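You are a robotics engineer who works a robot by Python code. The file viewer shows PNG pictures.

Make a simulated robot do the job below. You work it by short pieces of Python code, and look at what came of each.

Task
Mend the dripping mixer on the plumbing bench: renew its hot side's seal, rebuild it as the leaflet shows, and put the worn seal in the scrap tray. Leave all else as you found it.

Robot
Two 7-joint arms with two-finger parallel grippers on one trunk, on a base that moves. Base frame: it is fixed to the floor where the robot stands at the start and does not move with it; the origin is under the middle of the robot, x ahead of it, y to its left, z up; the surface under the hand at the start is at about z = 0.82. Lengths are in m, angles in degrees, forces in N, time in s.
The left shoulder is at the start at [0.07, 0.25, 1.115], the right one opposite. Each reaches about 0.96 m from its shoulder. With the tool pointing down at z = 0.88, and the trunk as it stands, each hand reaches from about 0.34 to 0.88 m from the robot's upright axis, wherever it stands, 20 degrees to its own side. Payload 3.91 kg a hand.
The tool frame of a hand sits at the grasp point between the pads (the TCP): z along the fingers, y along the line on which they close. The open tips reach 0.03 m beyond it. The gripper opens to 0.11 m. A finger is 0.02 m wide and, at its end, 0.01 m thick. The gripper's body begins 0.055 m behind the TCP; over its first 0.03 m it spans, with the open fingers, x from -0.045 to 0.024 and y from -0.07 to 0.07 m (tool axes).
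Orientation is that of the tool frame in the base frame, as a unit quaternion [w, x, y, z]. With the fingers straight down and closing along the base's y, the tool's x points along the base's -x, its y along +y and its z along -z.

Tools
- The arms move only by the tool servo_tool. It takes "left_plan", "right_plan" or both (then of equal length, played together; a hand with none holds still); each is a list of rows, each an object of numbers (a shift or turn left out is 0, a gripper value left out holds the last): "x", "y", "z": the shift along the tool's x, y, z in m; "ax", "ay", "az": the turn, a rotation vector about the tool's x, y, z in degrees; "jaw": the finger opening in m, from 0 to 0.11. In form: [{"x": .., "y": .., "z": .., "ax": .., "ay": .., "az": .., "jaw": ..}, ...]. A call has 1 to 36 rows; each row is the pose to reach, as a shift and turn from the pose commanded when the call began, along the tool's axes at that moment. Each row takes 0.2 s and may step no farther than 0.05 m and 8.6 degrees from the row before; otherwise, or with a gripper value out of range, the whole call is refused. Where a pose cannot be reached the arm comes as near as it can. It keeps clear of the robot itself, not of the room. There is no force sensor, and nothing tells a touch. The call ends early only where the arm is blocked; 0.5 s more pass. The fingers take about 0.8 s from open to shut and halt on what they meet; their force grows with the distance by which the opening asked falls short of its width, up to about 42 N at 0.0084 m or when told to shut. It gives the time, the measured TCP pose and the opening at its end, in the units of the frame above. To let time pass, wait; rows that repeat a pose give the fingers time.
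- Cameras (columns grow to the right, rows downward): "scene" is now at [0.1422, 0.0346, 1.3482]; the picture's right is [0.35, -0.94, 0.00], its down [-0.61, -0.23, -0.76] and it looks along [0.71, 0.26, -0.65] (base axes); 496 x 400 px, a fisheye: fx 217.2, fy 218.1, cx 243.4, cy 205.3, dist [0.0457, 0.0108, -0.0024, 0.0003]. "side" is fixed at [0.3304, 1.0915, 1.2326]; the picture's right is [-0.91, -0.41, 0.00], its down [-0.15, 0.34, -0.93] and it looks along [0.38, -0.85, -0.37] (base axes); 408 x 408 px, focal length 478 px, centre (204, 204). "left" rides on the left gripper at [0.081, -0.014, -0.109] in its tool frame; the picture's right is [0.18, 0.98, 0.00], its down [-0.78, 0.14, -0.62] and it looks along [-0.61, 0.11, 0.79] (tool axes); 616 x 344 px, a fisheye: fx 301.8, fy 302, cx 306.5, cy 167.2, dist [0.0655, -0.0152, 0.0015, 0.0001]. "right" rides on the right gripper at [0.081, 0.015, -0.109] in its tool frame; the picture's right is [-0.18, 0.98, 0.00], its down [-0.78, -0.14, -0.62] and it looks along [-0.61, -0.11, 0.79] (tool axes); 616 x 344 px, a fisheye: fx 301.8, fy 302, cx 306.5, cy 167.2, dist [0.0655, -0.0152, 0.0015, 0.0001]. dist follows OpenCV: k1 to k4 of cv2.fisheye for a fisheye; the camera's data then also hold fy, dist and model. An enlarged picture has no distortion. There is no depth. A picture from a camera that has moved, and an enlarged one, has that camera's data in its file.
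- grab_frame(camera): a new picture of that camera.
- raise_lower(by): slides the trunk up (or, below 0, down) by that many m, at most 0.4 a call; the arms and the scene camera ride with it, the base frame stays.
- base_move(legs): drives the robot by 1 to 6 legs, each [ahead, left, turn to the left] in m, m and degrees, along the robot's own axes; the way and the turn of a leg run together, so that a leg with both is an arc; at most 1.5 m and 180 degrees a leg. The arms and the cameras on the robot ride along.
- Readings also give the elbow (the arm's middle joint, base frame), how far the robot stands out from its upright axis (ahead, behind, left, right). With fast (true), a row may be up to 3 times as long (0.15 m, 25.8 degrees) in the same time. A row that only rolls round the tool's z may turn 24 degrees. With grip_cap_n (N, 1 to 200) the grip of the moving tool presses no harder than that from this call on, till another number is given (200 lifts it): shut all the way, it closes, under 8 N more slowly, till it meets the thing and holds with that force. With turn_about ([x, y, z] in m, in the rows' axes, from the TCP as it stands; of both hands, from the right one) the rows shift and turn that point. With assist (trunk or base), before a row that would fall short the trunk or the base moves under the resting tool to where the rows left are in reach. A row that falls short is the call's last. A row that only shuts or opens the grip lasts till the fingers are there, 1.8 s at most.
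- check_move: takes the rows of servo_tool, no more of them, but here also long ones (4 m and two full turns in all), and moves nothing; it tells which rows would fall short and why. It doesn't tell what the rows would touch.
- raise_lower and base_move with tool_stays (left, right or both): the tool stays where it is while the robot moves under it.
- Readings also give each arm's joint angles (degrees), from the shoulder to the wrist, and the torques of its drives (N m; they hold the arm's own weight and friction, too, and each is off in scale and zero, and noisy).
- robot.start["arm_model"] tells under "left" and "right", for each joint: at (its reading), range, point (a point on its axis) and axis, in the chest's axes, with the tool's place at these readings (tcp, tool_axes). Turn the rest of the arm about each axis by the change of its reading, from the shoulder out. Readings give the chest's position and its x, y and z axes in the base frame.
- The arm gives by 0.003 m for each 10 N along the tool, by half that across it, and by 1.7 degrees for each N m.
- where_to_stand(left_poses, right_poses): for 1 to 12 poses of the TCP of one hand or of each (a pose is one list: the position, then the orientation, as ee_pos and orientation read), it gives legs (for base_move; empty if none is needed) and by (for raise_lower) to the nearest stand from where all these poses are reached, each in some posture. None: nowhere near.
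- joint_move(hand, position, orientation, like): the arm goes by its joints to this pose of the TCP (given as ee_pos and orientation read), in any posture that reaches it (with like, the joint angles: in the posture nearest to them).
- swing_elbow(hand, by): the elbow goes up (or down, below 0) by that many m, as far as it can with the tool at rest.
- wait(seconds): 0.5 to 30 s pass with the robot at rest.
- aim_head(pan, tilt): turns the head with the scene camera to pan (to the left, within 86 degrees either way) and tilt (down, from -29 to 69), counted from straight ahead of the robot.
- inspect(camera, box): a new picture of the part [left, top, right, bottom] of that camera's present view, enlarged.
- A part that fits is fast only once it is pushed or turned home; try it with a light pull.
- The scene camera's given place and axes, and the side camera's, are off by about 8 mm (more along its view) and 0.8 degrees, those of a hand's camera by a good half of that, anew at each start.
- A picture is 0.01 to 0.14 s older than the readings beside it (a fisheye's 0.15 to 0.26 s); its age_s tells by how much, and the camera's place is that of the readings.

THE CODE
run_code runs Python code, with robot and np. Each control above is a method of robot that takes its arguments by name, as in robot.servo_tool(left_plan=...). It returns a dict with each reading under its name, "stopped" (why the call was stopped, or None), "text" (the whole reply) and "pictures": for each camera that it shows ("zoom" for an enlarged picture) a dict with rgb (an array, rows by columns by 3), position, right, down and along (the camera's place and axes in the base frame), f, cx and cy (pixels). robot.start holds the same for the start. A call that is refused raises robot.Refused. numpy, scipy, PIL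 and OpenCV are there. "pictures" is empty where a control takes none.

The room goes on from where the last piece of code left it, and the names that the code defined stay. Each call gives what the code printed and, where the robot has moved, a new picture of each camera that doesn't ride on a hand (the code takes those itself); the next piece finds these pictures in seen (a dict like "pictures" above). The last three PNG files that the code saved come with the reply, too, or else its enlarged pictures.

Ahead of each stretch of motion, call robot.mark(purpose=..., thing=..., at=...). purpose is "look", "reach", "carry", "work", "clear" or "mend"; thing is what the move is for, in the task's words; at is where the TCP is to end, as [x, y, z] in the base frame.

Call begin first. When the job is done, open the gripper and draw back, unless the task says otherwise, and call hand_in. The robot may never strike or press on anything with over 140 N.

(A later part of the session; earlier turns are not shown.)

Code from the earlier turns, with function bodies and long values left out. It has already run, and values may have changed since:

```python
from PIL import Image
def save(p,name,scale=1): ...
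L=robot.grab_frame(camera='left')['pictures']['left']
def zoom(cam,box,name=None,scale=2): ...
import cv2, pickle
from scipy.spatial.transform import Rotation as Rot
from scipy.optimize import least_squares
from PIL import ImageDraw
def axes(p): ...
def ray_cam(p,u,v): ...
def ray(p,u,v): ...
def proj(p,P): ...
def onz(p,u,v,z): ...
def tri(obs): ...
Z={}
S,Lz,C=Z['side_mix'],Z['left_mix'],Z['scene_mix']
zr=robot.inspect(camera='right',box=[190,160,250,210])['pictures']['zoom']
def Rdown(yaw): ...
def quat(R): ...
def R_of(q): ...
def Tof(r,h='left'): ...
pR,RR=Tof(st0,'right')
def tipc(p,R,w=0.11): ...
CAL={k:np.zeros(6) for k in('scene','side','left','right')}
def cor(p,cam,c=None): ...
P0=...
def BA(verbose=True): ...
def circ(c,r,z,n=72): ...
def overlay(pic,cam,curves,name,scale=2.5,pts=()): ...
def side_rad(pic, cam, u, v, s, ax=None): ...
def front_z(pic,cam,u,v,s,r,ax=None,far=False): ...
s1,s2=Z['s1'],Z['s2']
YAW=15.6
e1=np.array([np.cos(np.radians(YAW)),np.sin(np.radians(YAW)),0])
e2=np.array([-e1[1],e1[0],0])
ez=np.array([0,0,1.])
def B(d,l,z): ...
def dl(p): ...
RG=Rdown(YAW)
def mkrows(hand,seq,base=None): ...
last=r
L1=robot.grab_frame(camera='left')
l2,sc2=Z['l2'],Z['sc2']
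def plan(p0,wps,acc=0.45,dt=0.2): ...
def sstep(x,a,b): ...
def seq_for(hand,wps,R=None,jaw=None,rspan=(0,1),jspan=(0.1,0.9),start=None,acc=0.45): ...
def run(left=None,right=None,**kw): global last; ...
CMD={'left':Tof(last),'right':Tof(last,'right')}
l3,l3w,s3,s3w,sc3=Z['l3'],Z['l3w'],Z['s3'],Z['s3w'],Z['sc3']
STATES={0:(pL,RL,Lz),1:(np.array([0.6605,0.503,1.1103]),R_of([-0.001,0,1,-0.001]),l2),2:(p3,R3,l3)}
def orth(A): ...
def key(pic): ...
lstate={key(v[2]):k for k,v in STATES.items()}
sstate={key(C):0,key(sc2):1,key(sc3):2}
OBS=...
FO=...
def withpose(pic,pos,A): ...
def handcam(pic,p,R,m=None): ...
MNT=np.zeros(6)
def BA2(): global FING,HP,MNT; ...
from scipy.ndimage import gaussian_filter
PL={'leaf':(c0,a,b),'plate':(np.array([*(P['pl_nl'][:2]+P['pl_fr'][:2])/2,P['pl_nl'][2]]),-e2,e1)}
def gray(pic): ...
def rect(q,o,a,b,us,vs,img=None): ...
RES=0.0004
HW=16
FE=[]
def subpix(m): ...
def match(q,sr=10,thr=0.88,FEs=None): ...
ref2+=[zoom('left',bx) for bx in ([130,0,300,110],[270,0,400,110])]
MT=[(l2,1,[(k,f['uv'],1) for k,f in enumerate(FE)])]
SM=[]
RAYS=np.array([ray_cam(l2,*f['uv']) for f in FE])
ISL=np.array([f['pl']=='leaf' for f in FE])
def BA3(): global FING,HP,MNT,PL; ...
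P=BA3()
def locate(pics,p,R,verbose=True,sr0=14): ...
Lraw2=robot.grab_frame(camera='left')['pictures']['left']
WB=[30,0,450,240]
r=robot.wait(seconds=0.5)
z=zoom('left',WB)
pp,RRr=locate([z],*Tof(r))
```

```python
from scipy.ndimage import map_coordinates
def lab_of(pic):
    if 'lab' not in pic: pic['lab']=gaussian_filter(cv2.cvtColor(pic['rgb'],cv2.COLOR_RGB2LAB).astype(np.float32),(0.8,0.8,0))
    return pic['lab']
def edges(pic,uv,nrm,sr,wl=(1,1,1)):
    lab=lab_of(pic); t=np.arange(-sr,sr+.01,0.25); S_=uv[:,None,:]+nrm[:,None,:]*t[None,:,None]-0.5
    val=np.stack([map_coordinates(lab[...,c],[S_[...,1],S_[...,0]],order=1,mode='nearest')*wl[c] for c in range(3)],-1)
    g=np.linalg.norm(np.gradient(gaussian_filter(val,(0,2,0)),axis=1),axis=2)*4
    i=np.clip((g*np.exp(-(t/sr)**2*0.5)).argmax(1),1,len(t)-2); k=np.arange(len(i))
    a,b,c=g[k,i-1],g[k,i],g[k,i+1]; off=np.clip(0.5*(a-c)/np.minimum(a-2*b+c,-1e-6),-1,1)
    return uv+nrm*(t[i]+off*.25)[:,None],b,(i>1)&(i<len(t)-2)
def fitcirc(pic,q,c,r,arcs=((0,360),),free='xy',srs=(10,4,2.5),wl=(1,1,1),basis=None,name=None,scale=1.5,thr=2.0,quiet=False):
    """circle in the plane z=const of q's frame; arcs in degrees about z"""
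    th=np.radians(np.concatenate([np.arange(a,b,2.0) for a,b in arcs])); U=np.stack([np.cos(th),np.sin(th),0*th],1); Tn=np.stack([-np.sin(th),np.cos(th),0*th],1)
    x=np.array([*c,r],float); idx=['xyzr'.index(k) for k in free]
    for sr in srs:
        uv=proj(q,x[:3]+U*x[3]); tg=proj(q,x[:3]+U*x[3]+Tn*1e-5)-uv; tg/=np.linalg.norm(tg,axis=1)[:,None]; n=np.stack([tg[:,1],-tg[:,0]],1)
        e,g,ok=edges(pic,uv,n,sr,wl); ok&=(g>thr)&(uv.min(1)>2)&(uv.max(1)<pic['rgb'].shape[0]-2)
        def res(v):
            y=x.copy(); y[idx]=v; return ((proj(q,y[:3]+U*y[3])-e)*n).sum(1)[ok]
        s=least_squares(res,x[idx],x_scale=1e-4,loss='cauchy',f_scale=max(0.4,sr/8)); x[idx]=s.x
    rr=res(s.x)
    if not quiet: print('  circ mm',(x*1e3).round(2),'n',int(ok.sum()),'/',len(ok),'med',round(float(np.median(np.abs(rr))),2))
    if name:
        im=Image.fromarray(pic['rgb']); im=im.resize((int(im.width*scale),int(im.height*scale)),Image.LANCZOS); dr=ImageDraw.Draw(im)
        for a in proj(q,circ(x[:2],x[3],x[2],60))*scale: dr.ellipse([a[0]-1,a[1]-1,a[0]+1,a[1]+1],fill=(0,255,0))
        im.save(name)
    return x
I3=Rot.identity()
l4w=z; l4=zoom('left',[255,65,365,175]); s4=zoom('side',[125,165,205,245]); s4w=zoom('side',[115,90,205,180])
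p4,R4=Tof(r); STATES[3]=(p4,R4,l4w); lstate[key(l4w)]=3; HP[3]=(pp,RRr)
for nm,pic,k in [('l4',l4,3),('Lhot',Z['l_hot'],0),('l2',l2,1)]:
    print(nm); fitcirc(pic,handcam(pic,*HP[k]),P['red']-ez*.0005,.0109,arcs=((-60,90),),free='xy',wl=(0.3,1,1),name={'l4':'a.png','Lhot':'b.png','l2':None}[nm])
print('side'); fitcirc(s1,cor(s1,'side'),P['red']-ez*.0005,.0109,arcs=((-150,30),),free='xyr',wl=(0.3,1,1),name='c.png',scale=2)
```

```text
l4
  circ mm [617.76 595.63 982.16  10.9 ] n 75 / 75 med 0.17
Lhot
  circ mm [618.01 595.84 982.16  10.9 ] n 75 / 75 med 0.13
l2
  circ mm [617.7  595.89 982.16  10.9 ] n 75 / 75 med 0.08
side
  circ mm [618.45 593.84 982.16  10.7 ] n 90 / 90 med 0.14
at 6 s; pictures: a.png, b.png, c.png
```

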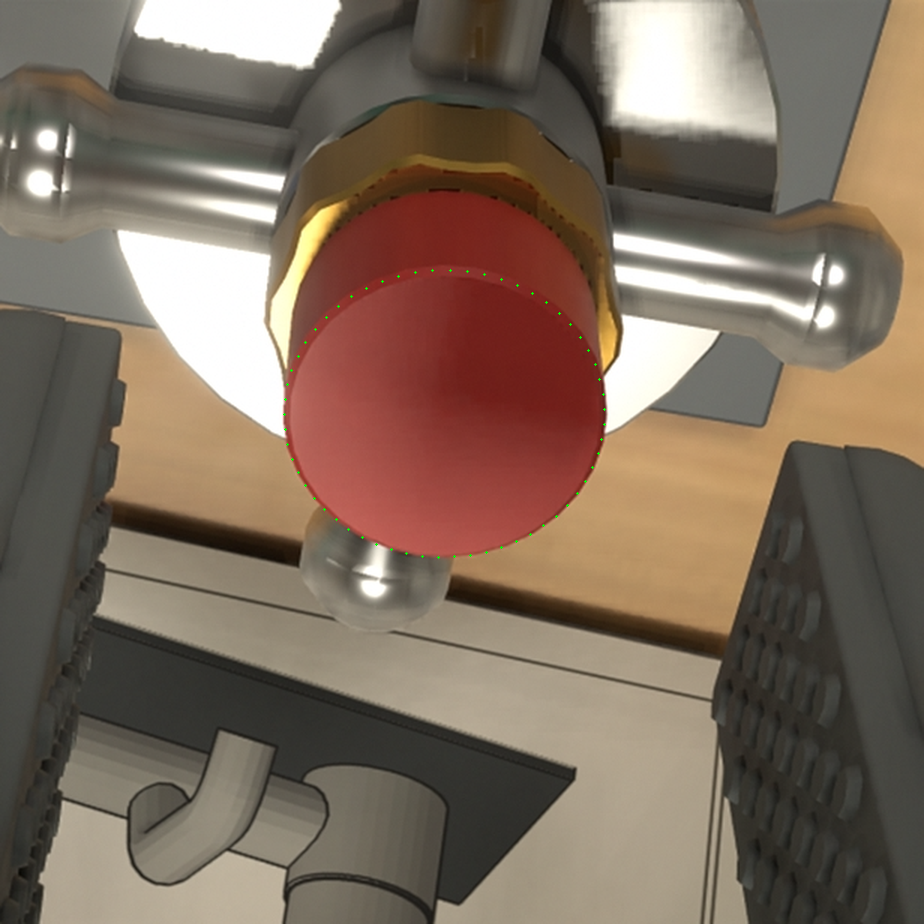

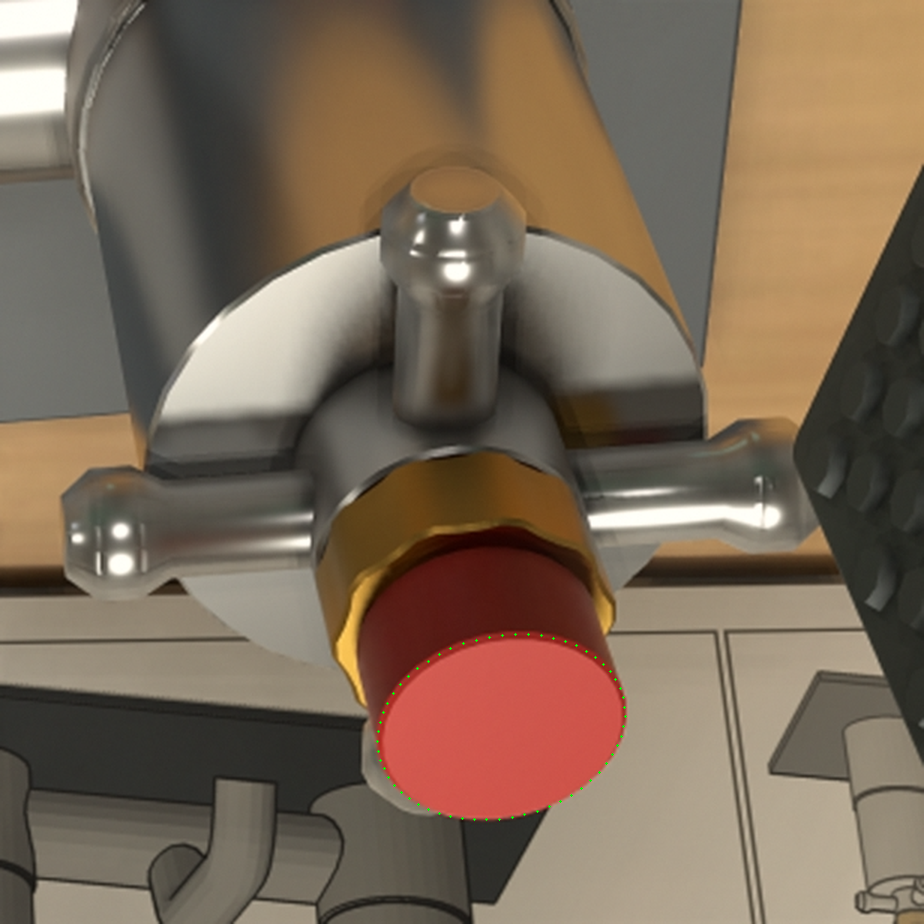

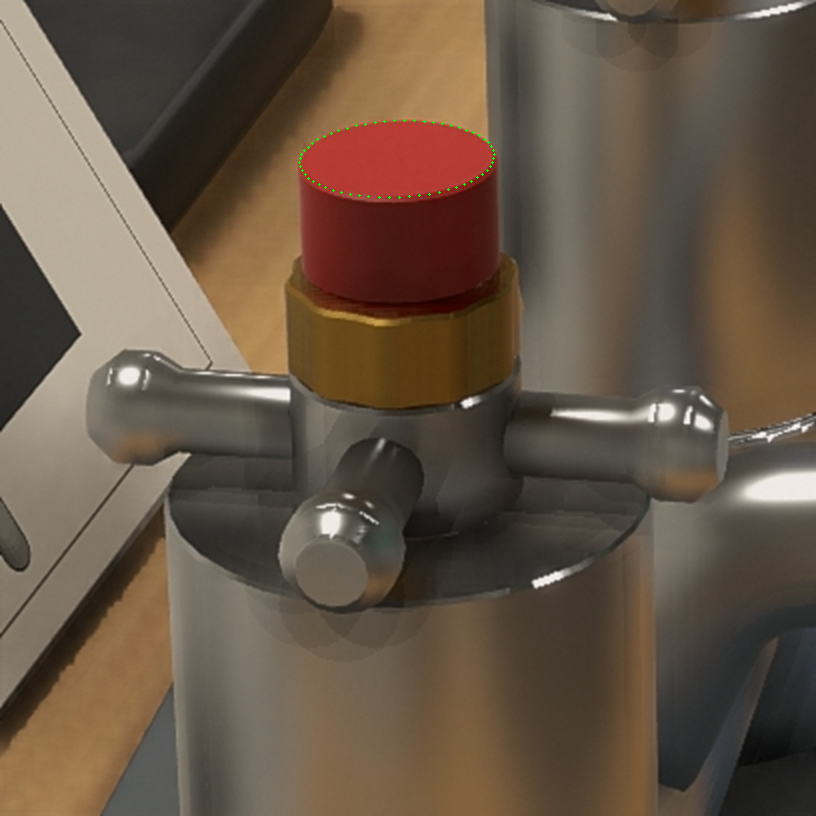

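```python
SIG={0:1,1:8,2:4,3:1}; SSIG=[1,5,3]
# swap the hand-picked cap centres for fitted ones
OBS=[o for o in OBS if o[0] not in('red','blue') or o[1] in('scene',)]
def add_fit(nm,cam,pic,q,arcs):
    x=fitcirc(pic,q,P[nm]-ez*.0004,.0108,arcs=arcs,free='xyr',wl=(0.3,1,1)); uv=proj(q,x[:3])[0]; OBS.append((nm,cam,pic,uv[0],uv[1],1,0.25))
for nm,pic,k in [('red',l4,3),('red',Z['l_hot'],0),('red',l2,1),('blue',l2,1),('blue',Lz,0),('blue',l4w,3)]:
    add_fit(nm,'left',pic,handcam(pic,*HP[k]),((-60,90),) if k!=3 or nm=='red' else((-150,30),))
for nm,pic in [('red',s1),('blue',s4)]: add_fit(nm,'side',pic,cor(pic,'side'),((-150,30),))
FO=[(o[:6]+(3,)+o[7:]) if (o[0]=='side' and o[6]==2) else o for o in FO]
FO=[o for o in FO if not(o[0]=='left' and o[6]==2 and o[-2]==-1)]
gray(l4w); MT.append((l4w,3,match(handcam(l4w,*HP[3]),sr=4)))
def BA4():
    global MNT,FING,HP,PL
    names=list(P0); ns=len(STATES); nc=len(sstate)
    o0,a0,b0=PL['leaf']; n0=np.cross(a0,b0)
    def unpack(x):
        c=dict(scene=x[0:6],side=x[6:12],right=x[12:18]); m=x[18:24]; f=x[24:27]; i=27
        hp={k:(STATES[k][0]+x[i+6*k:i+6*k+3],Rot.from_rotvec(x[i+6*k+3:i+6*k+6])*STATES[k][1]) for k in STATES}; dh=x[i:i+6*ns]; i+=6*ns
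        hp['R']=(pR+x[i:i+3],RR); dr=x[i:i+3]; i+=3
        ds=x[i:i+6*nc].reshape(nc,6); i+=6*nc
        P={n:x[i+3*j:i+3*j+3] for j,n in enumerate(names)}
        n=n0+a0*x[-3]+b0*x[-2]; n=n/np.linalg.norm(n); o=o0+n0*x[-1]
        q=handcam(l2,*hp[1],m); D=RAYS@axes(q).T; cp=q['position']
        t=np.where(ISL,((o-cp)@n)/(D@n),(P['pl_nl'][2]+x[-4]-cp[2])/D[:,2]); X=cp+D*t[:,None]
        return c,m,f,hp,dh,dr,ds,P,X,o,n
    def res(x):
        c,m,f,hp,dh,dr,ds,P,X,o,n_=unpack(x); out=[]; cache={}
        def cam_of(cam,pic):
            if id(pic) not in cache:
                if cam=='left': cache[id(pic)]=handcam(pic,*hp[lstate[key(pic)]],m)
                elif cam=='scene': cache[id(pic)]=cor(pic,cam,c[cam]+ds[sstate[key(pic)]])
                else: cache[id(pic)]=cor(pic,cam,c[cam])
            return cache[id(pic)]
        for n,cam,pic,u,v,s,sg in OBS: out+=list((proj(cam_of(cam,pic),P[n])[0]*s-[u,v])/sg)
        for cam,pic,u,v,s,sg,k,w,sx,sy in FO:
            p,R=hp[k]; out+=list((proj(cam_of(cam,pic),p+R.apply([sx*f[0],sy*(w/2+f[1]),f[2]]))[0]*s-[u,v])/np.array(sg))
        for k in c:
            st,sr=(0.006,np.radians(.6)) if k!='right' else (0.003,np.radians(.35))
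            out+=list(c[k][:3]/st)+list(c[k][3:]/sr)
        out+=list(m[:3]/.003)+list(m[3:]/np.radians(.35))+list(dr/.001)+[x[-4]/.0003]
        for k in STATES:
            out+=list(dh[6*k:6*k+3]/.0007/SIG[k])+list(dh[6*k+3:6*k+6]/np.radians(.12)/SIG[k])
            q=handcam(STATES[k][2],*hp[k],np.zeros(6)); g=STATES[k][2]
            out+=list((q['position']-g['position'])/.001/SIG[k])+list(Rot.from_matrix(axes(q)@orth(axes(g)).T).as_rotvec()/np.radians(.12)/SIG[k])
        for d_,sg in zip(ds,SSIG): out+=list(d_[:3]/.001/sg)+list(d_[3:]/np.radians(.12)/sg)
        out+=[(f[0]-.01)/.001,(f[1]-.0005)/.001,(f[2]-.03)/.0005]
        out+=[(P['red'][2]-P['blue'][2])/.0001]+[(P[n][2]-P['pl_nl'][2])/.0001 for n in('pl_nr','pl_fr','pl_fl')]
        res.n1=len(out)
        for cam,pic,mm in [('left',p_,m_) for p_,k,m_ in MT[1:]]+SM:
            if mm: out+=list(((proj(cam_of(cam,pic),X[[i for i,_,_ in mm]])-np.array([uv for _,uv,_ in mm]))/(0.2 if cam=='left' else 0.5)).ravel())
        return np.array(out)
    x0=np.concatenate([CAL['scene'],CAL['side'],CAL['right'],MNT,FING,np.zeros(6*ns+3+6*nc)]+[P0[n] for n in names]+[np.zeros(4)])
    s=least_squares(res,x0,x_scale=1e-3,loss='soft_l1',f_scale=1.5,max_nfev=60); c,m,f,hp,dh,dr,ds,P,X,o,n_=unpack(s.x)
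    sd=np.sqrt(np.diag(np.linalg.inv(s.jac.T@s.jac)))
    for k in c: CAL[k]=c[k].copy(); print(k,(c[k][:3]*1e3).round(1),np.degrees(c[k][3:]).round(2))
    MNT=m.copy(); FING=f.copy(); HP=hp
    print('mount',(m[:3]*1e3).round(1),np.degrees(m[3:]).round(2),(sd[18:21]*1e3).round(1),np.degrees(sd[21:24]).round(2),'finger',f,s.x[-4])
    for k in STATES: print('state',k,(dh[6*k:6*k+3]*1e3).round(1),np.degrees(dh[6*k+3:6*k+6]).round(2))
    for n in names: P0[n]=P[n].copy(); print(n,P[n])
    r=res(s.x); lab=[(o_[0],o_[1]) for o_ in OBS]+[('finger',o_[0],o_[6],o_[-2],o_[-1]) for o_ in FO]
    print('rms',np.sqrt((r[:res.n1]**2).mean()),np.sqrt((r[res.n1:]**2).mean()),[(l,r[2*i:2*i+2].round(1).tolist()) for i,l in enumerate(lab) if np.abs(r[2*i:2*i+2]).max()>1.8])
    a=np.cross(ez,n_); a/=np.linalg.norm(a); a*=np.sign(a@a0); b=np.cross(n_,a); b*=np.sign(b@b0); PL['leaf']=(o,a,b)
    q=handcam(l2,*HP[1]); g=np.arange(-HW,HW+1)*RES
    for f_,x_ in zip(FE,X): f_['X']=x_; f_['T']=rect(q,x_,*PL[f_['pl']][1:],g,g)
    return P
P=BA4(); AX=P['red'][:2].copy(); H=np.array([*AX,0])
print('cap in tool frame',HP[3][1].inv().apply(P['red']-HP[3][0]),'true-cmd',HP[3][0]-CMD['left'][0],np.degrees((HP[3][1]*RG.inv()).as_rotvec()))
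print('cap',side_rad(s1,'side',374,215,2.5),side_rad(s1,'side',623,210,2.5), front_z(s1,'side',498,250,2.5,.0105),front_z(s1,'side',500,378,2.5,.011))
print('nut',side_rad(s1,'side',358,400,2.5),side_rad(s1,'side',651,400,2.5), front_z(s1,'side',500,400,2.5,.0122),front_z(s1,'side',500,510,2.5,.0127))
print('hub',side_rad(s1,'side',364,520,2.5),side_rad(s1,'side',652,480,2.5), front_z(s1,'side',500,514,2.5,.0128),front_z(s1,'side',530,672,2.5,.0128))
print('shroud',side_rad(s1,'side',208,650,2.5),side_rad(s1,'side',818,650,2.5), front_z(s1,'side',520,750,2.5,.0268),front_z(s2,'side',530,488,2.5,.0272))
print('body',side_rad(s2,'side',246,820,2.5),side_rad(s2,'side',848,790,2.5), front_z(s2,'side',530,503,2.5,.028),front_z(s2,'side',545,981,2.5,.0287))
Image.new('RGB',(8,8)).save('a.png')
```

```text
circ mm [617.62 595.59 982.26  10.97] n 75 / 75 med 0.11
  circ mm [617.88 595.79 982.26  10.94] n 75 / 75 med 0.11
  circ mm [617.52 595.8  982.26  11.04] n 75 / 75 med 0.07
  circ mm [663.52 431.65 982.32  11.04] n 75 / 75 med 0.05
  circ mm [663.93 431.75 982.32  10.89] n 75 / 75 med 0.05
  circ mm [663.72 431.3  982.32  11.01] n 90 / 90 med 0.11
  circ mm [618.34 594.04 982.26  10.69] n 90 / 90 med 0.14
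  circ mm [664.47 429.6  982.32  10.66] n 90 / 90 med 0.13
scene [-4.4 -1.9  0.5] [-0.12 -0.49  0.1 ]
side [-4.6  1.9 -8.5] [-0.08 -0.23  0.02]
right [ 2.7 -7.1  2.9] [-0.62  0.14 -0.42]
mount [-3.9  0.7  5. ] [-0.25 -0.07  0.03] [0.4 0.2 0.6] [0.13 0.08 0.06] finger [0.0098 0.0008 0.0298] 0.0008680178198672491
state 0 [-0.5  0.5  0.1] [0.01 0.06 0.02]
state 1 [-3.9  0.   2.4] [ 0.07 -0.13  0.05]
state 2 [ 1.2 -0.4 -1.3] [ 0.04 -0.08  0.02]
state 3 [ 0.3 -0.8 -0.3] [ 0.02 -0.08  0.02]
red [0.6165 0.5953 0.9835]
blue [0.6623 0.4319 0.9836]
pl_nl [0.5287 0.6325 0.8276]
pl_nr [0.607  0.3542 0.8276]
pl_fr [0.7502 0.3945 0.8276]
pl_fl [0.6723 0.6729 0.8276]
seal [ 0.7473 -0.1461  0.8355]
tab_nr [ 0.6367 -0.2482  0.8191]
lf_blue [0.789  0.4295 0.8723]
lf_red [0.7777 0.4865 0.8724]
lf_c1 [0.7609 0.504  0.8505]
lf_c2 [0.781  0.4072 0.8502]
rms 0.5698840674564175 0.39391419632617997 [(('finger', 'side', 0, 1, -1), [-1.9, -0.8])]
cap in tool frame [0.0001 0.0008 0.0437] true-cmd [-0.0028 -0.0014  0.0022] [ 0.1355 -0.0686  0.0439]
cap (-0.0108, 0.9825) (0.0111, 0.982) 0.9832 0.9712
nut (-0.0129, 0.9647) (0.0131, 0.9635) 0.9697 0.9593
hub (-0.0128, 0.9529) (0.0129, 0.9556) 0.9589 0.9433
shroud (-0.0273, 0.9411) (0.0275, 0.9384) 0.943 0.8803
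body (-0.0291, 0.8285) (0.0286, 0.8281) 0.8792 0.8281
at 6 s; pictures: a.png
```

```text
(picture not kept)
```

```python
OFF={'hot':HP[3][0]-CMD['left'][0]}
def hot(z,dx=0,dy=0): return H+ez*z+e1*dx+e2*dy-OFF['hot']
def hold(p,n=1,jaw=None,R=None): return [(np.array(p),RG if R is None else R,jaw if i==0 else None) for i in range(n)]
def seq(wps,start=None,**kw):
    return seq_for('left',wps,start=None if start is None else (start[-1][0],start[-1][1],None),**kw)
def where(verbose=True):
    z=zoom('left',WB); p,R=locate([z],*Tof(last),verbose=verbose)
    print('  hand (d,l) from axis mm',(dl(p-H)[:2]*1e3).round(2),'z %.4f'%p[2],'true-cmd',((p-CMD['left'][0])*1e3).round(2),'tilt(d,l,z)',dl(np.degrees((R*RG.inv()).as_rotvec())).round(2))
    return p,R
def sheet(pics,name='a.png',h=620):
    ims=[]
    for p_ in pics:
        im=Image.open(p_).convert('RGB') if isinstance(p_,str) else Image.fromarray(p_['rgb'])
        ims.append(np.array(im.resize((int(im.width*h/im.height),h),Image.LANCZOS)))
    Image.fromarray(np.hstack(ims)).save(name)
HB=[255,85,365,195]
robot.mark(purpose='reach',thing='red cap',at=list(H+ez*1.0025))
s=seq([(hot(1.0025),0.05,0)]); s+=hold(s[-1][0],1,0.0)
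run(s,grip_cap_n=25)
G={'cap':dict(z=1.0025)}
G['cap']['pose']=where(); G['cap']['pic0']=zoom('left',HB); sa=zoom('side',[125,185,205,265])
robot.mark(purpose='work',thing='red cap',at=list(H+ez*1.0065))
run(seq([(hot(1.0065),0.012,0)]))
where(); zb=zoom('left',HB); sb=zoom('side',[125,185,205,265])
sheet([G['cap']['pic0'],zb],'a.png'); sheet([sa,sb],'b.png')
```

```text
t=8.4 rows 5 stopped: None | pos [0.6165 0.5943 1.0024] err(d,l,z) mm [-3.3 -1.5  2.1] rot err [0.08 0.24 0.03] w 0.0212 tq [11.1, -0.05, 9.77, -0.52, 0.31, 0.01, -0.08] chest z 1.1161
  loc n [62] plate 24 med 0.03 vs reading mm [0.68 1.16 0.57] [ 0.   -0.11  0.01] sd [0.09 0.1  0.11]
  hand (d,l) from axis mm [ 0.74 -0.02] z 1.0030 true-cmd [-2.1  -1.21  2.71] tilt(d,l,z) [0.11 0.1  0.03]
t=9.3 rows 3 stopped: None | pos [0.6169 0.5959 1.0069] err(d,l,z) mm [-2.5 -0.1  2.6] rot err [0.1  0.13 0.03] w 0.0212 tq [11.56, -0.25, 9.31, -0.45, 0.21, -0.07, -0.09] chest z 1.1162
  loc n [62] plate 24 med 0.02 vs reading mm [ 0.36 -0.42 -3.86] [-0.05  0.1   0.  ] sd [0.09 0.1  0.11]
  hand (d,l) from axis mm [ 0.83 -0.01] z 1.0030 true-cmd [-2.02 -1.18 -1.22] tilt(d,l,z) [0.11 0.2  0.03]
at 9 s; pictures: scene, side, a.png, b.png
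```

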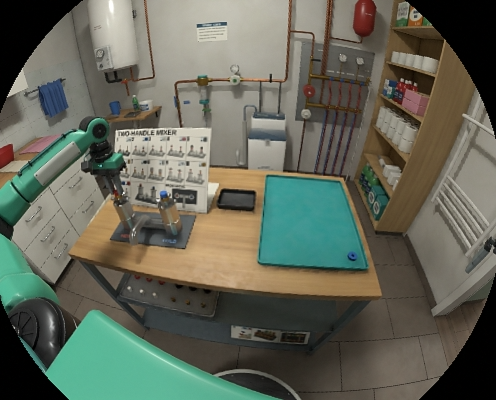

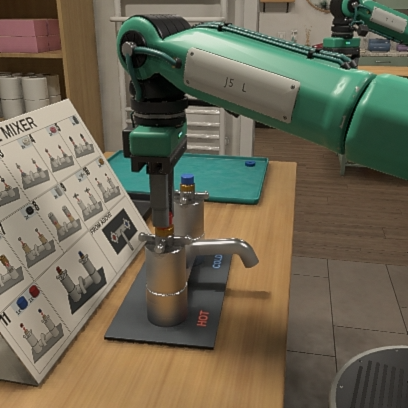

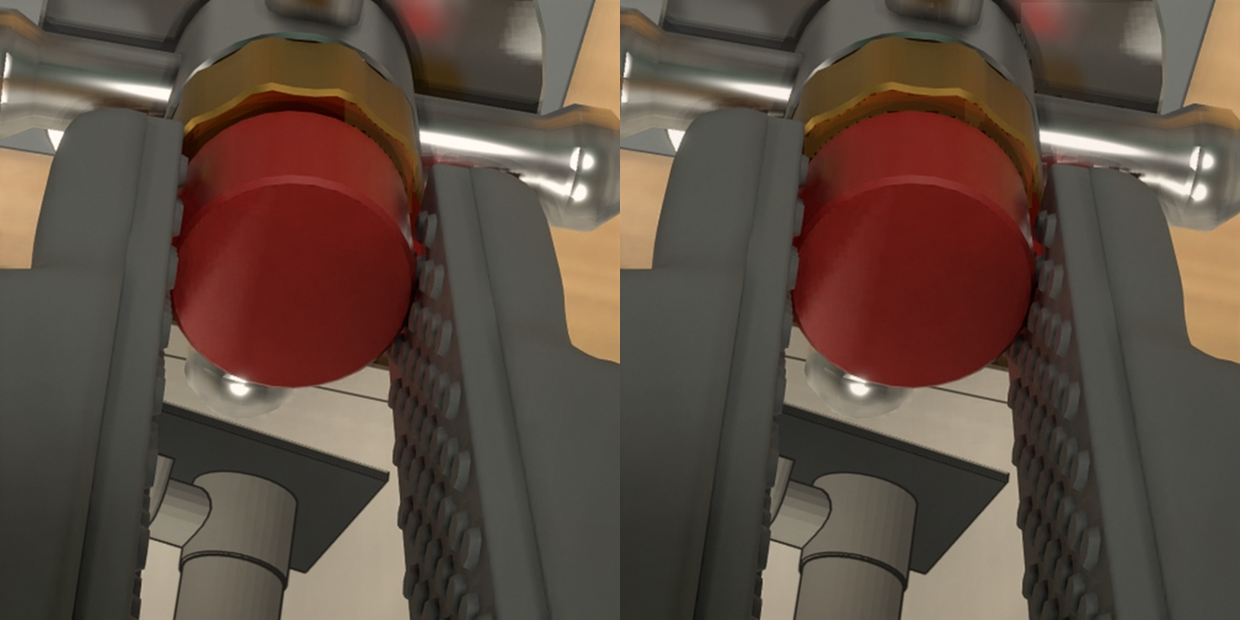

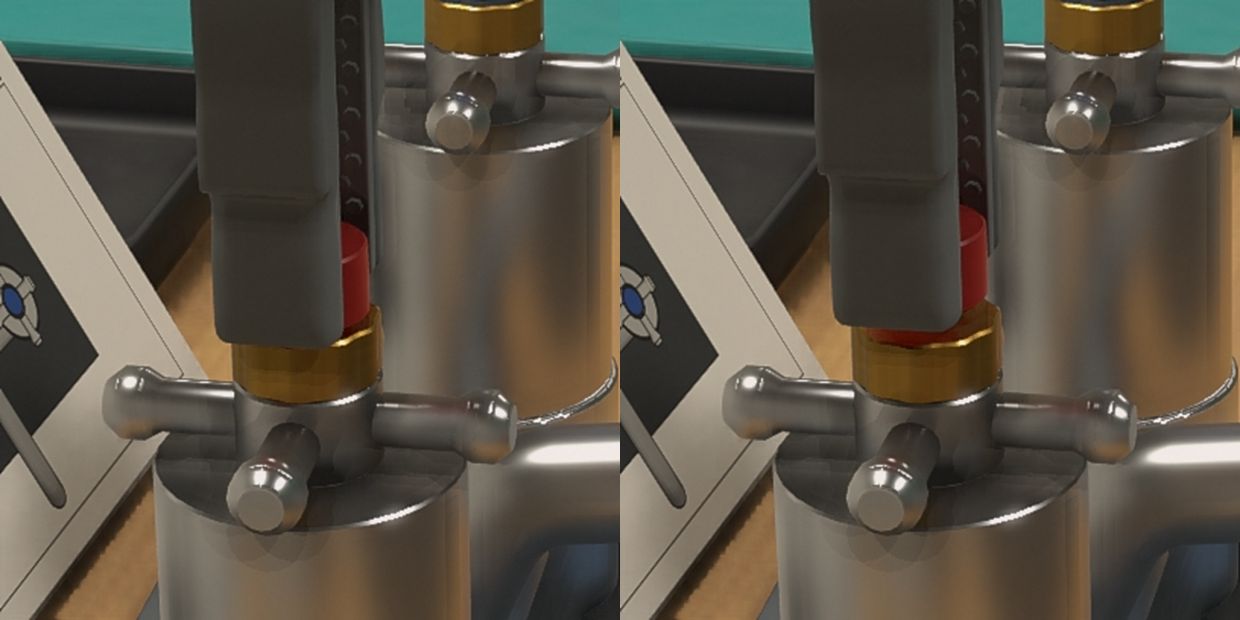

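```python
qs=cor(zr,'right')
xs=fitcirc(zr,qs,P['seal']-ez*.0004,.015,arcs=((-100,60),),free='xyr',wl=(0.5,1,1),name='a.png')
xb=fitcirc(zr,qs,[xs[0],xs[1],xs[2]-.010],xs[3],arcs=((100,200),),free='z',wl=(0.5,1,1),name='b.png')
xh=fitcirc(zr,qs,[xs[0],xs[1],xs[2]-.001],.0046,free='zr',srs=(4,2),name='c.png')
sheet(['a.png','b.png','c.png'],'a.png',500)
import os
for f_ in('b.png','c.png'): os.remove(f_)
MATZ=xb[2]-0.0004; print('mat z',MATZ)
SLOT=dict(cap=(0.69,-0.215),nut=(0.745,-0.215),handle=(0.81,-0.215),shroud=(0.885,-0.215),ring=(0.69,-0.115),bonnet=(0.745,-0.115),cart=(0.80,-0.115),pink=(0.855,-0.115),white=(0.905,-0.115))
OFF['mat']=np.array([-0.001,-0.001,0.001])
def mat(n,z,dx=0,dy=0): return B(SLOT[n][0]+dx,SLOT[n][1]+dy,z)-OFF['mat']
def over(n,z,l=0.17):
    f=(dl(H)[1]-l)/(dl(H)[1]-SLOT[n][1]); return B(dl(H)[0]+f*(SLOT[n][0]-dl(H)[0]),l,z)
G['cap']['below']=1.0030-0.9703   # TCP above the part's underside
zc=MATZ+G['cap']['below']
s=seq([(hot(1.048),0.07,0.02),(over('cap',1.048),0.24,0.08),(mat('cap',zc+0.07),0.24,0.045),(mat('cap',zc+0.008),0.1,0)])
print(len(s),robot.check_move(left_plan=mkrows('left',s))['text'])
robot.mark(purpose='carry',thing='red cap',at=list(B(*SLOT['cap'],zc)))
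r=run(s); print(r['left_elbow'],r['left_joint angles'])
za=zoom('left',[225,55,395,225]); sa=zoom('side',[200,140,270,210]); sheet([za,sa],'b.png')
```

```text
circ mm [ 747.92 -146.56  835.11   14.92] n 80 / 80 med 0.06
  circ mm [ 747.92 -146.56  825.61   14.92] n 50 / 50 med 0.31
  circ mm [ 747.92 -146.56  834.51    4.57] n 180 / 180 med 0.13
mat z 0.8252117003387408
20 every row is in reach
t=14.3 rows 20 stopped: None | pos [ 0.7207 -0.0218  0.8675] err(d,l,z) mm [-2.9 -0.5  2.6] rot err [0.1  0.13 0.03] w 0.0212 tq [25.41, 0.48, 10.0, 1.12, 0.28, -0.02, -0.09] chest z 1.1136
[0.6064, 0.3337, 1.068] [82.9, 14.8, -88.9, 90.4, 83.1, -89.3, 91.2]
at 14 s; pictures: scene, side, a.png, b.png
```

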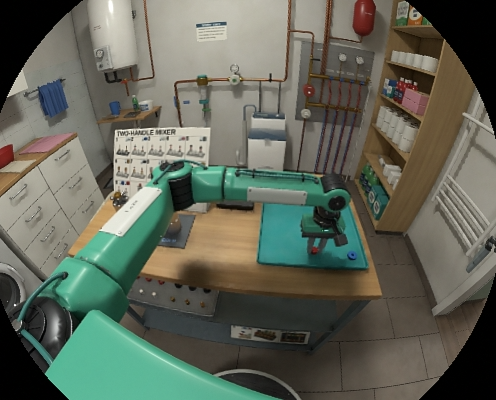

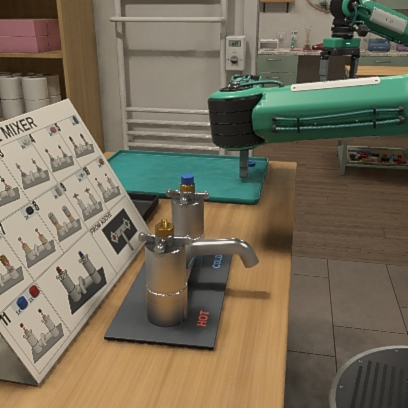

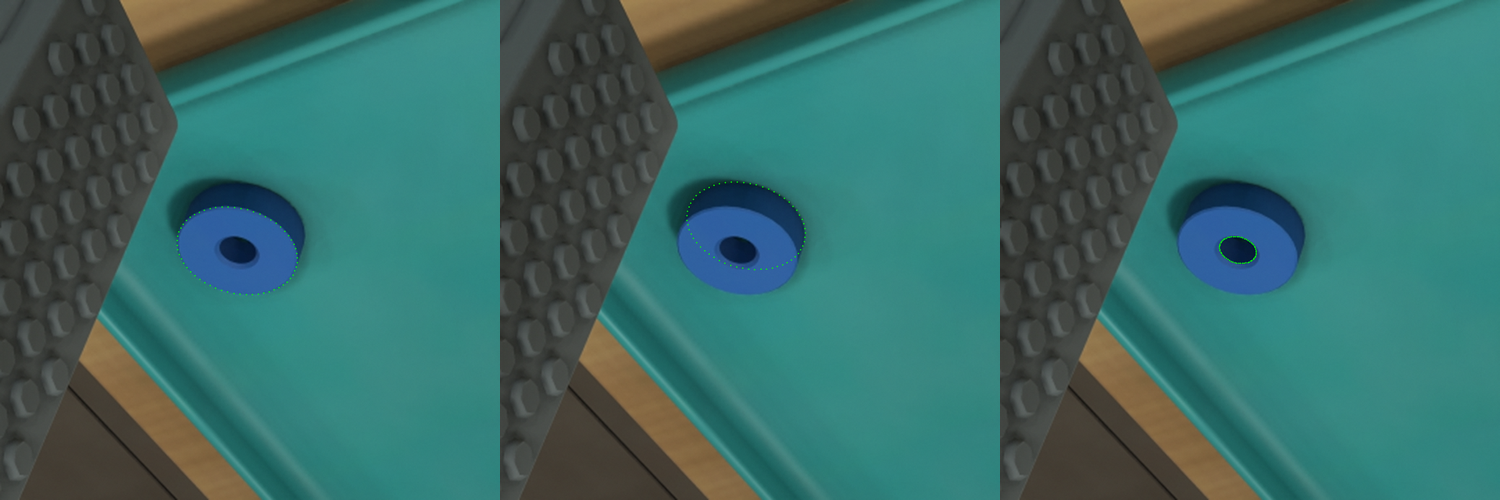

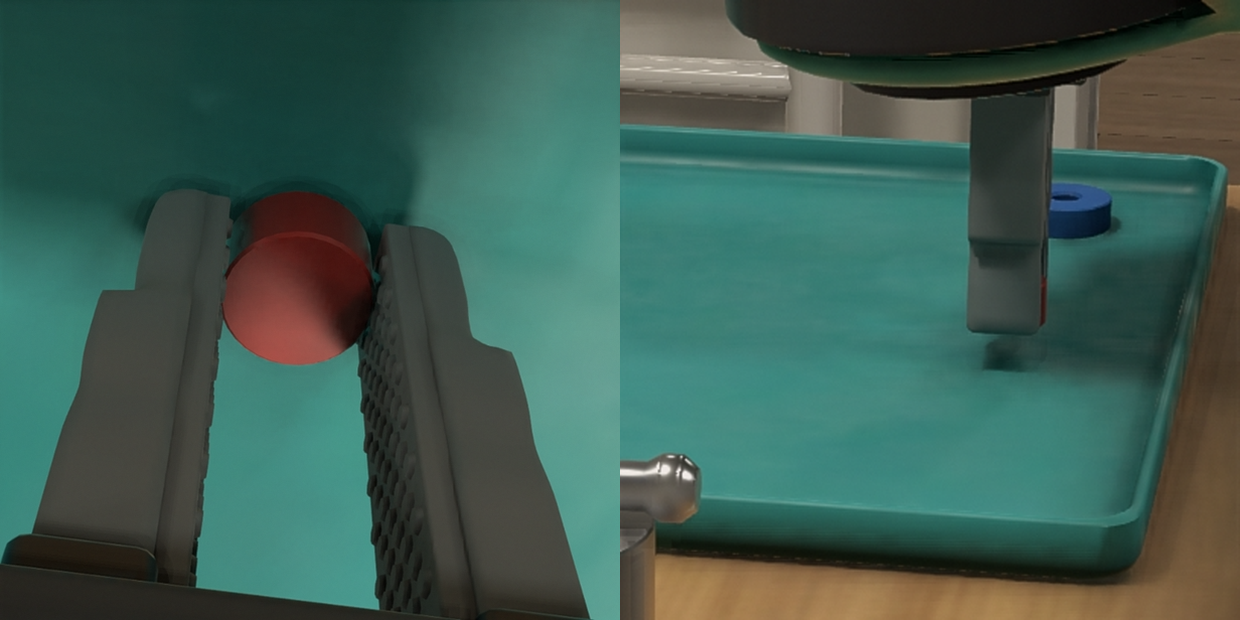

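```python
o=np.array([-0.0022,-0.0012,0.0026]); CMD['left']=(CMD['left'][0]+o,CMD['left'][1]); OFF['hot']=np.zeros(3); OFF['mat']=np.zeros(3)
QT=lambda pic: handcam(pic,np.zeros(3),I3)     # hand camera in the tool frame
x=fitcirc(za,QT(za),[0.0007,0,0.0197],.0109,arcs=((110,250),),free='xy',wl=(0.3,1,1))
x=fitcirc(G['cap']['pic0'],QT(G['cap']['pic0']),[0.0007,0,0.0197],.0109,arcs=((110,250),),free='xy',wl=(0.3,1,1)); G['cap']['inh']=x
s5=zoom('side',[131,203,199,271],'a.png',2.5)
```

```text
circ mm [ 0.6  -0.01 19.7  10.9 ] n 70 / 70 med 0.09
  circ mm [ 0.73 -0.1  19.7  10.9 ] n 70 / 70 med 0.23
at 14 s; pictures: a.png
```

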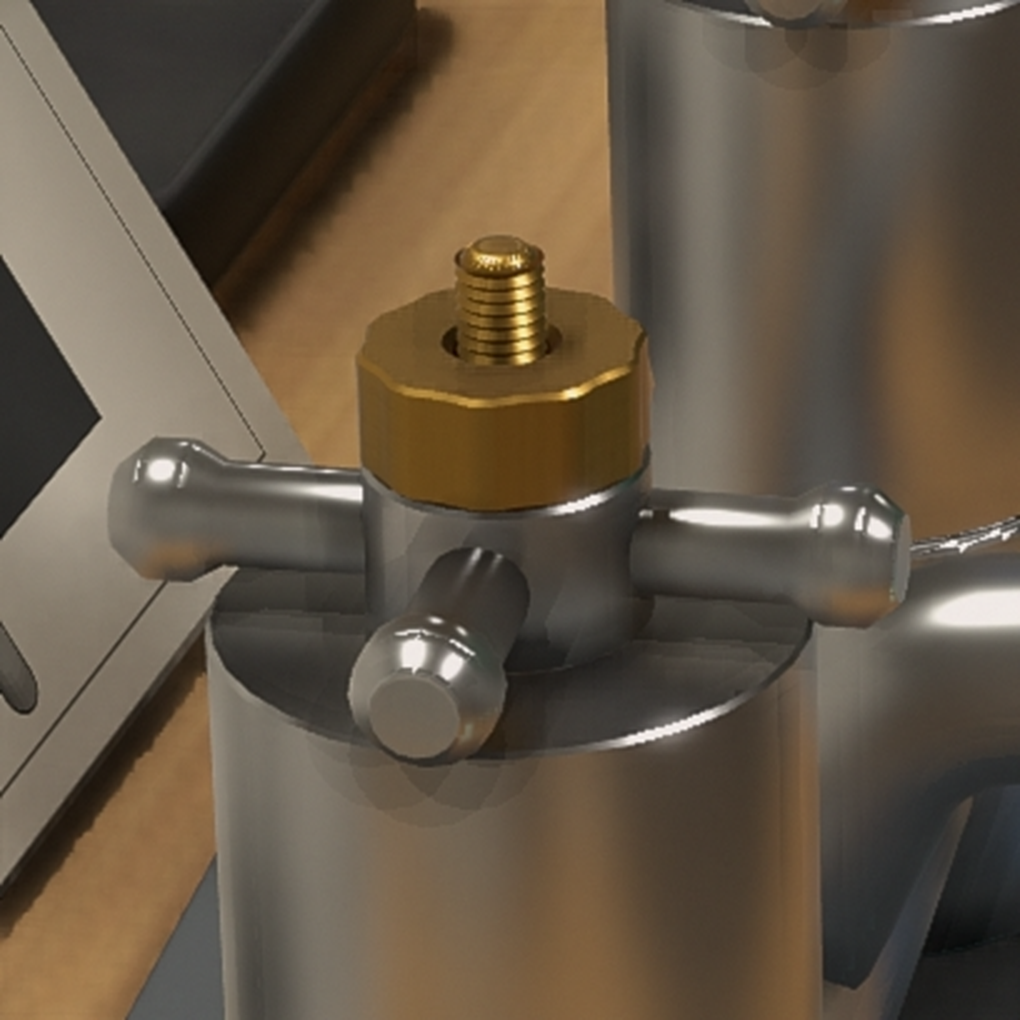

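```python
print('stem',side_rad(s5,'side',456,290,2.5),side_rad(s5,'side',546,290,2.5),'top',side_rad(s5,'side',498,245,2.5),'nut top',side_rad(s5,'side',501,341,2.5))
STEMTOP=side_rad(s5,'side',498,245,2.5)[1]
def setdown(n,zc,jaw,first=None):
    robot.mark(purpose='carry',thing=NAME[n],at=list(B(*SLOT[n],zc)))
    s=seq([(mat(n,zc),0.03,0)]); run(s); G[n]['matz']=zc
def to_hot(n,z,jaw,zcr=1.04,close=True,dx=0,dy=0,jaw0=None,R=None):
    """let go on the mat, rise, swing over the cold tap and come down round the next part"""
    p=CMD['left'][0]
    robot.mark(purpose='clear',thing=NAME[n[0]],at=list(p+ez*0.04))
    run(hold(p,1,jaw if jaw0 is None else jaw0))
    robot.mark(purpose='reach',thing=NAME[n[1]],at=list(H+ez*z))
    a=dl(p); f=(dl(H)[1]-0.17)/(dl(H)[1]-a[1]); ov=B(dl(H)[0]+f*(a[0]-dl(H)[0]),0.17,zcr)
    s=seq([(p+ez*0.085,0.16,0.045),(ov,0.24,0.08),(hot(zcr,dx,dy),0.24,0.022),(hot(z,dx,dy),0.08,0)],jaw=None if jaw0 is None else jaw,jspan=(0.25,1),R=R,rspan=(0.15,0.8))
    if close: s+=hold(s[-1][0],1,0.0,R=R)
    return run(s)
NAME=dict(cap='red cap',nut='brass nut',handle='cross handle',shroud='chrome shroud',ring='black ring',bonnet='brass bonnet',cart='dark cartridge',pink='pink disc',white='white disc',old='worn seal',new='new seal')
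setdown('cap',MATZ+G['cap']['below']-0.0006,0.04)
sa=zoom('side',[210,145,278,213])
G['nut']=dict(z=0.9915)
r=to_hot(('cap','nut'),0.9915,0.044); print(r['left_elbow'])
G['nut']['pose']=where(); G['nut']['pic0']=zoom('left',HB); sb=zoom('side',[125,185,205,265]); sc_=zoom('side',[210,145,278,213])
sheet([sa,sc_],'a.png',500); sheet([G['nut']['pic0'],sb],'b.png')
```

```text
stem (-0.0039, 0.9749) (0.0041, 0.9745) top (-0.0, 0.979) nut top (-0.0001, 0.9697)
t=15.3 rows 3 stopped: None | pos [ 0.7222 -0.0215  0.8572] err(d,l,z) mm [-0.2  0.1 -0.1] rot err [0.2  0.26 0.03] w 0.0212 tq [26.07, -0.66, 9.15, 0.81, 0.19, 0.01, -0.1] chest z 1.1136
t=15.9 rows 1 stopped: None | pos [ 0.722  -0.022   0.8567] err(d,l,z) mm [-0.5 -0.3 -0.6] rot err [0.2  0.26 0.03] w 0.0442 tq [25.82, 0.05, 9.83, 1.43, 0.27, 0.01, -0.12] chest z 1.1136
t=21.4 rows 21 stopped: None | pos [0.6162 0.5949 0.9918] err(d,l,z) mm [-0.4 -0.3  0.3] rot err [ 0.02 -0.11 -0.09] w 0.0245 tq [10.52, 4.79, 9.99, -0.49, -0.27, -0.27, -0.07] chest z 1.1167
[0.251, 0.6482, 1.1167]
  loc n [60] plate 23 med 0.03 vs reading mm [0.46 0.45 0.5 ] [-0.06  0.33  0.05] sd [0.08 0.09 0.1 ]
  hand (d,l) from axis mm [0.21 0.02] z 0.9923 true-cmd [0.2  0.08 0.8 ] tilt(d,l,z) [ 0.02  0.22 -0.03]
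at 21 s; pictures: scene, side, a.png, b.png
```

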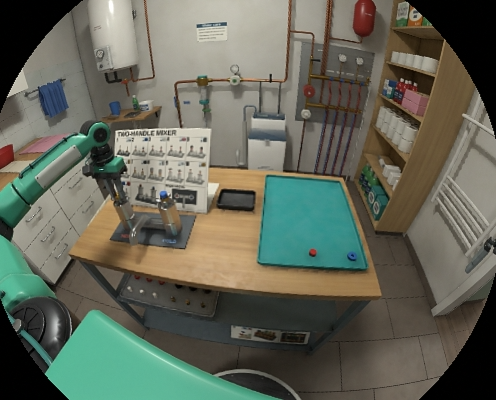

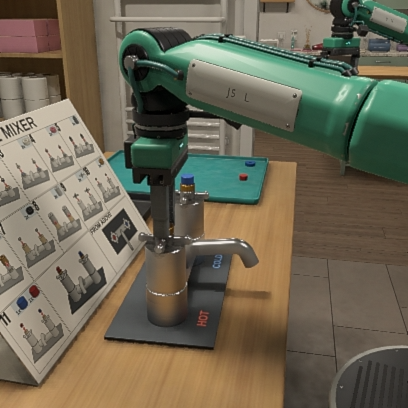

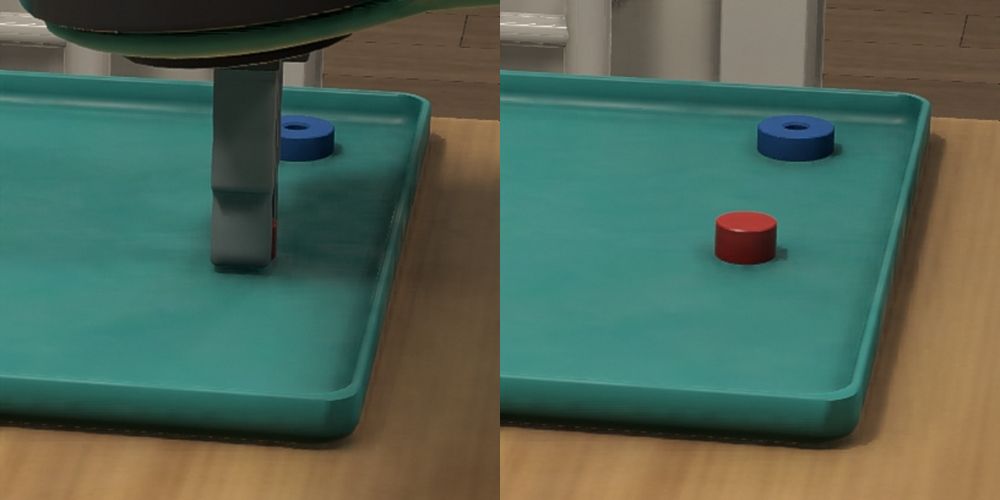

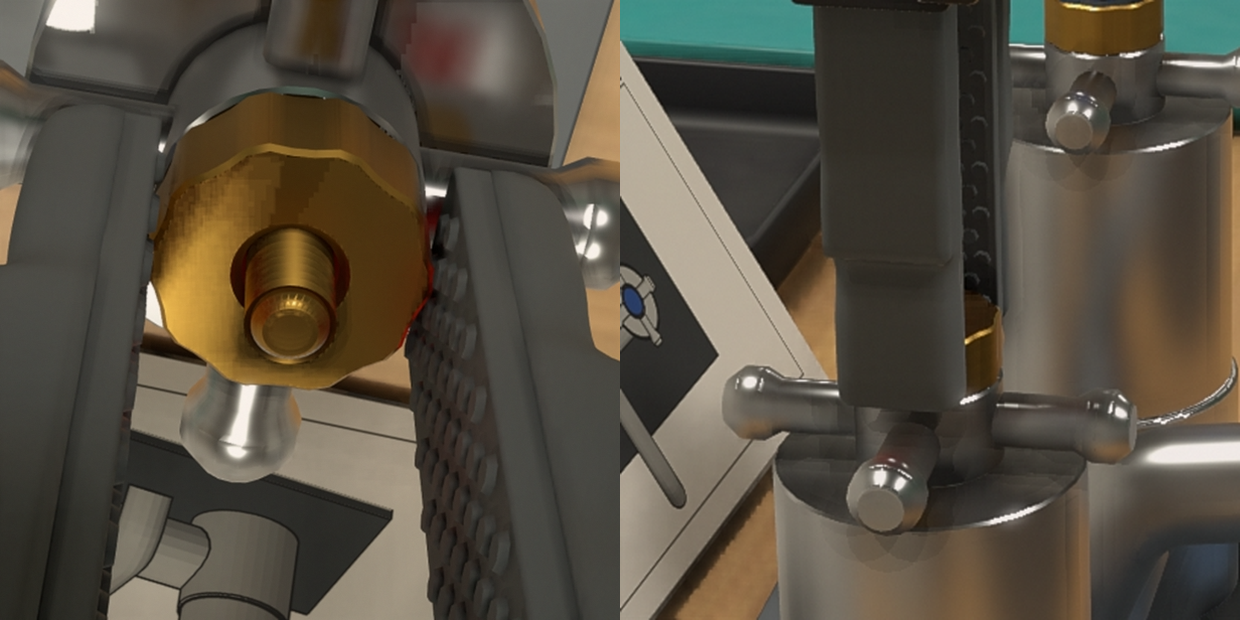

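```python
robot.mark(purpose='work',thing='brass nut',at=list(H+ez*0.9965))
run(seq([(hot(0.9965),0.012,0)]))
where(); zb=zoom('left',HB); sb2=zoom('side',[125,185,205,265]); sheet([zb,sb2],'b.png')
```

```text
t=22.3 rows 3 stopped: None | pos [0.6163 0.595  0.9918] err(d,l,z) mm [-0.2 -0.2 -4.7] rot err [-0.11 -0.02 -0.09] w 0.0245 tq [15.33, 5.16, 14.16, -1.7, -0.52, -0.5, -0.12] chest z 1.116
  loc n [60] plate 23 med 0.02 vs reading mm [0.23 0.37 0.48] [ 0.1  -0.08  0.02] sd [0.08 0.09 0.1 ]
  hand (d,l) from axis mm [0.09 0.07] z 0.9923 true-cmd [ 0.07  0.09 -4.22] tilt(d,l,z) [-0.04 -0.08 -0.06]
at 22 s; pictures: scene, side, b.png
```

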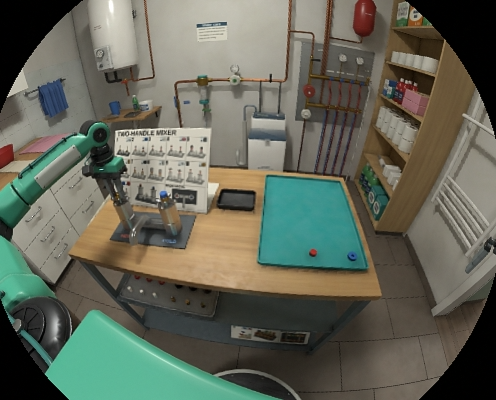

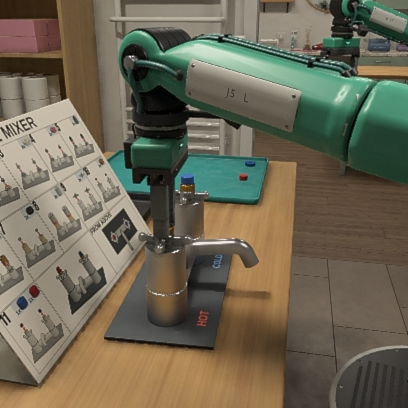

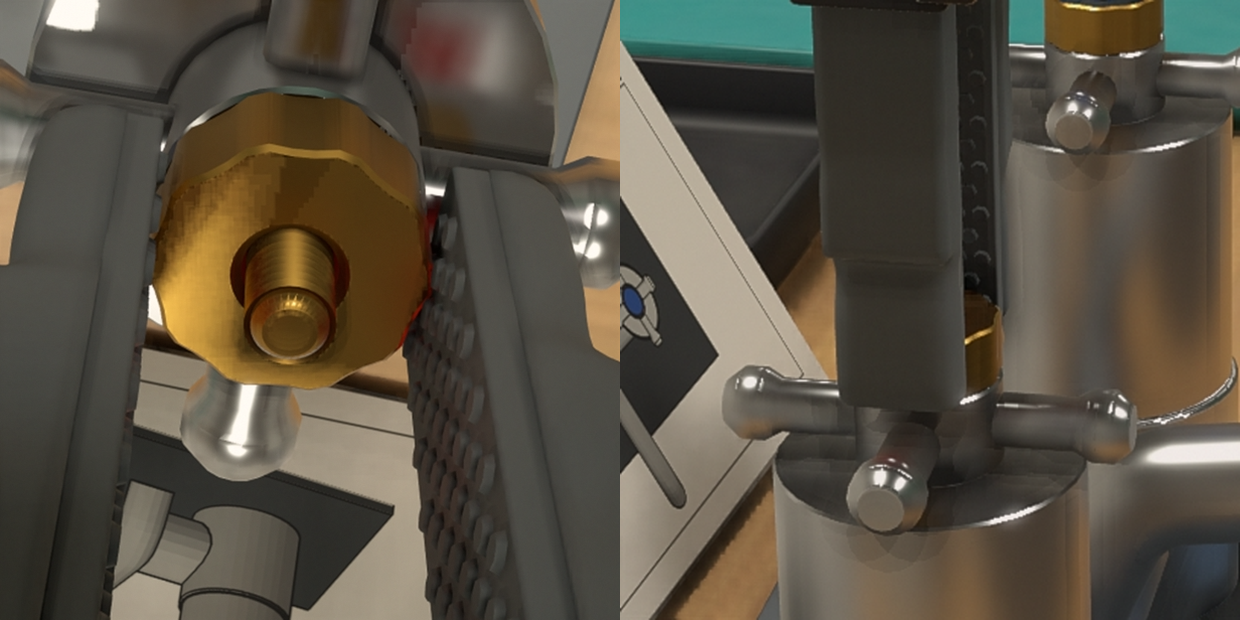

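```python
print(last['text'].split('left joints allow')[1].split('\n')[0] if 'left joints allow' in last['text'] else '', last['left_joint angles'])
def turn(a0,a1,z0,z1,step=18,dx=0,dy=0):
    n=int(np.ceil(abs(a1-a0)/step))+1
    w=np.ones(n); w[0]=w[-1]=0.5; f=np.cumsum(w)/w.sum()
    return [(hot(z0+(z1-z0)*k,dx,dy),Rdown(YAW+a0+(a1-a0)*k),None) for k in f]
s=hold(hot(0.9935))+turn(0,135,0.9935,0.9940)
print(robot.check_move(left_plan=mkrows('left',s))['text'])
robot.mark(purpose='work',thing='brass nut',at=list(H+ez*0.994))
r=run(s); print(r['left_joint angles'])
zb=zoom('left',HB); sb2=zoom('side',[125,185,205,265]); sheet([zb,sb2],'b.png')
```

```text
a turn about the tool's z of: [200.0, -140.0] [83.6, 88.0, -73.5, 99.6, 91.5, -99.9, 27.2]
every row is in reach
t=24.7 rows 10 stopped: None | pos [0.616  0.5957 0.9931] err(d,l,z) mm [-0.3  0.5 -0.9] rot err [-0.11  0.03  0.08] w 0.0244 tq [11.57, 7.25, 10.6, -1.46, -0.34, -0.26, -0.15] chest z 1.1173
[78.0, 87.8, -67.5, 99.4, 91.3, -100.3, 162.3]
at 25 s; pictures: scene, side, b.png
```

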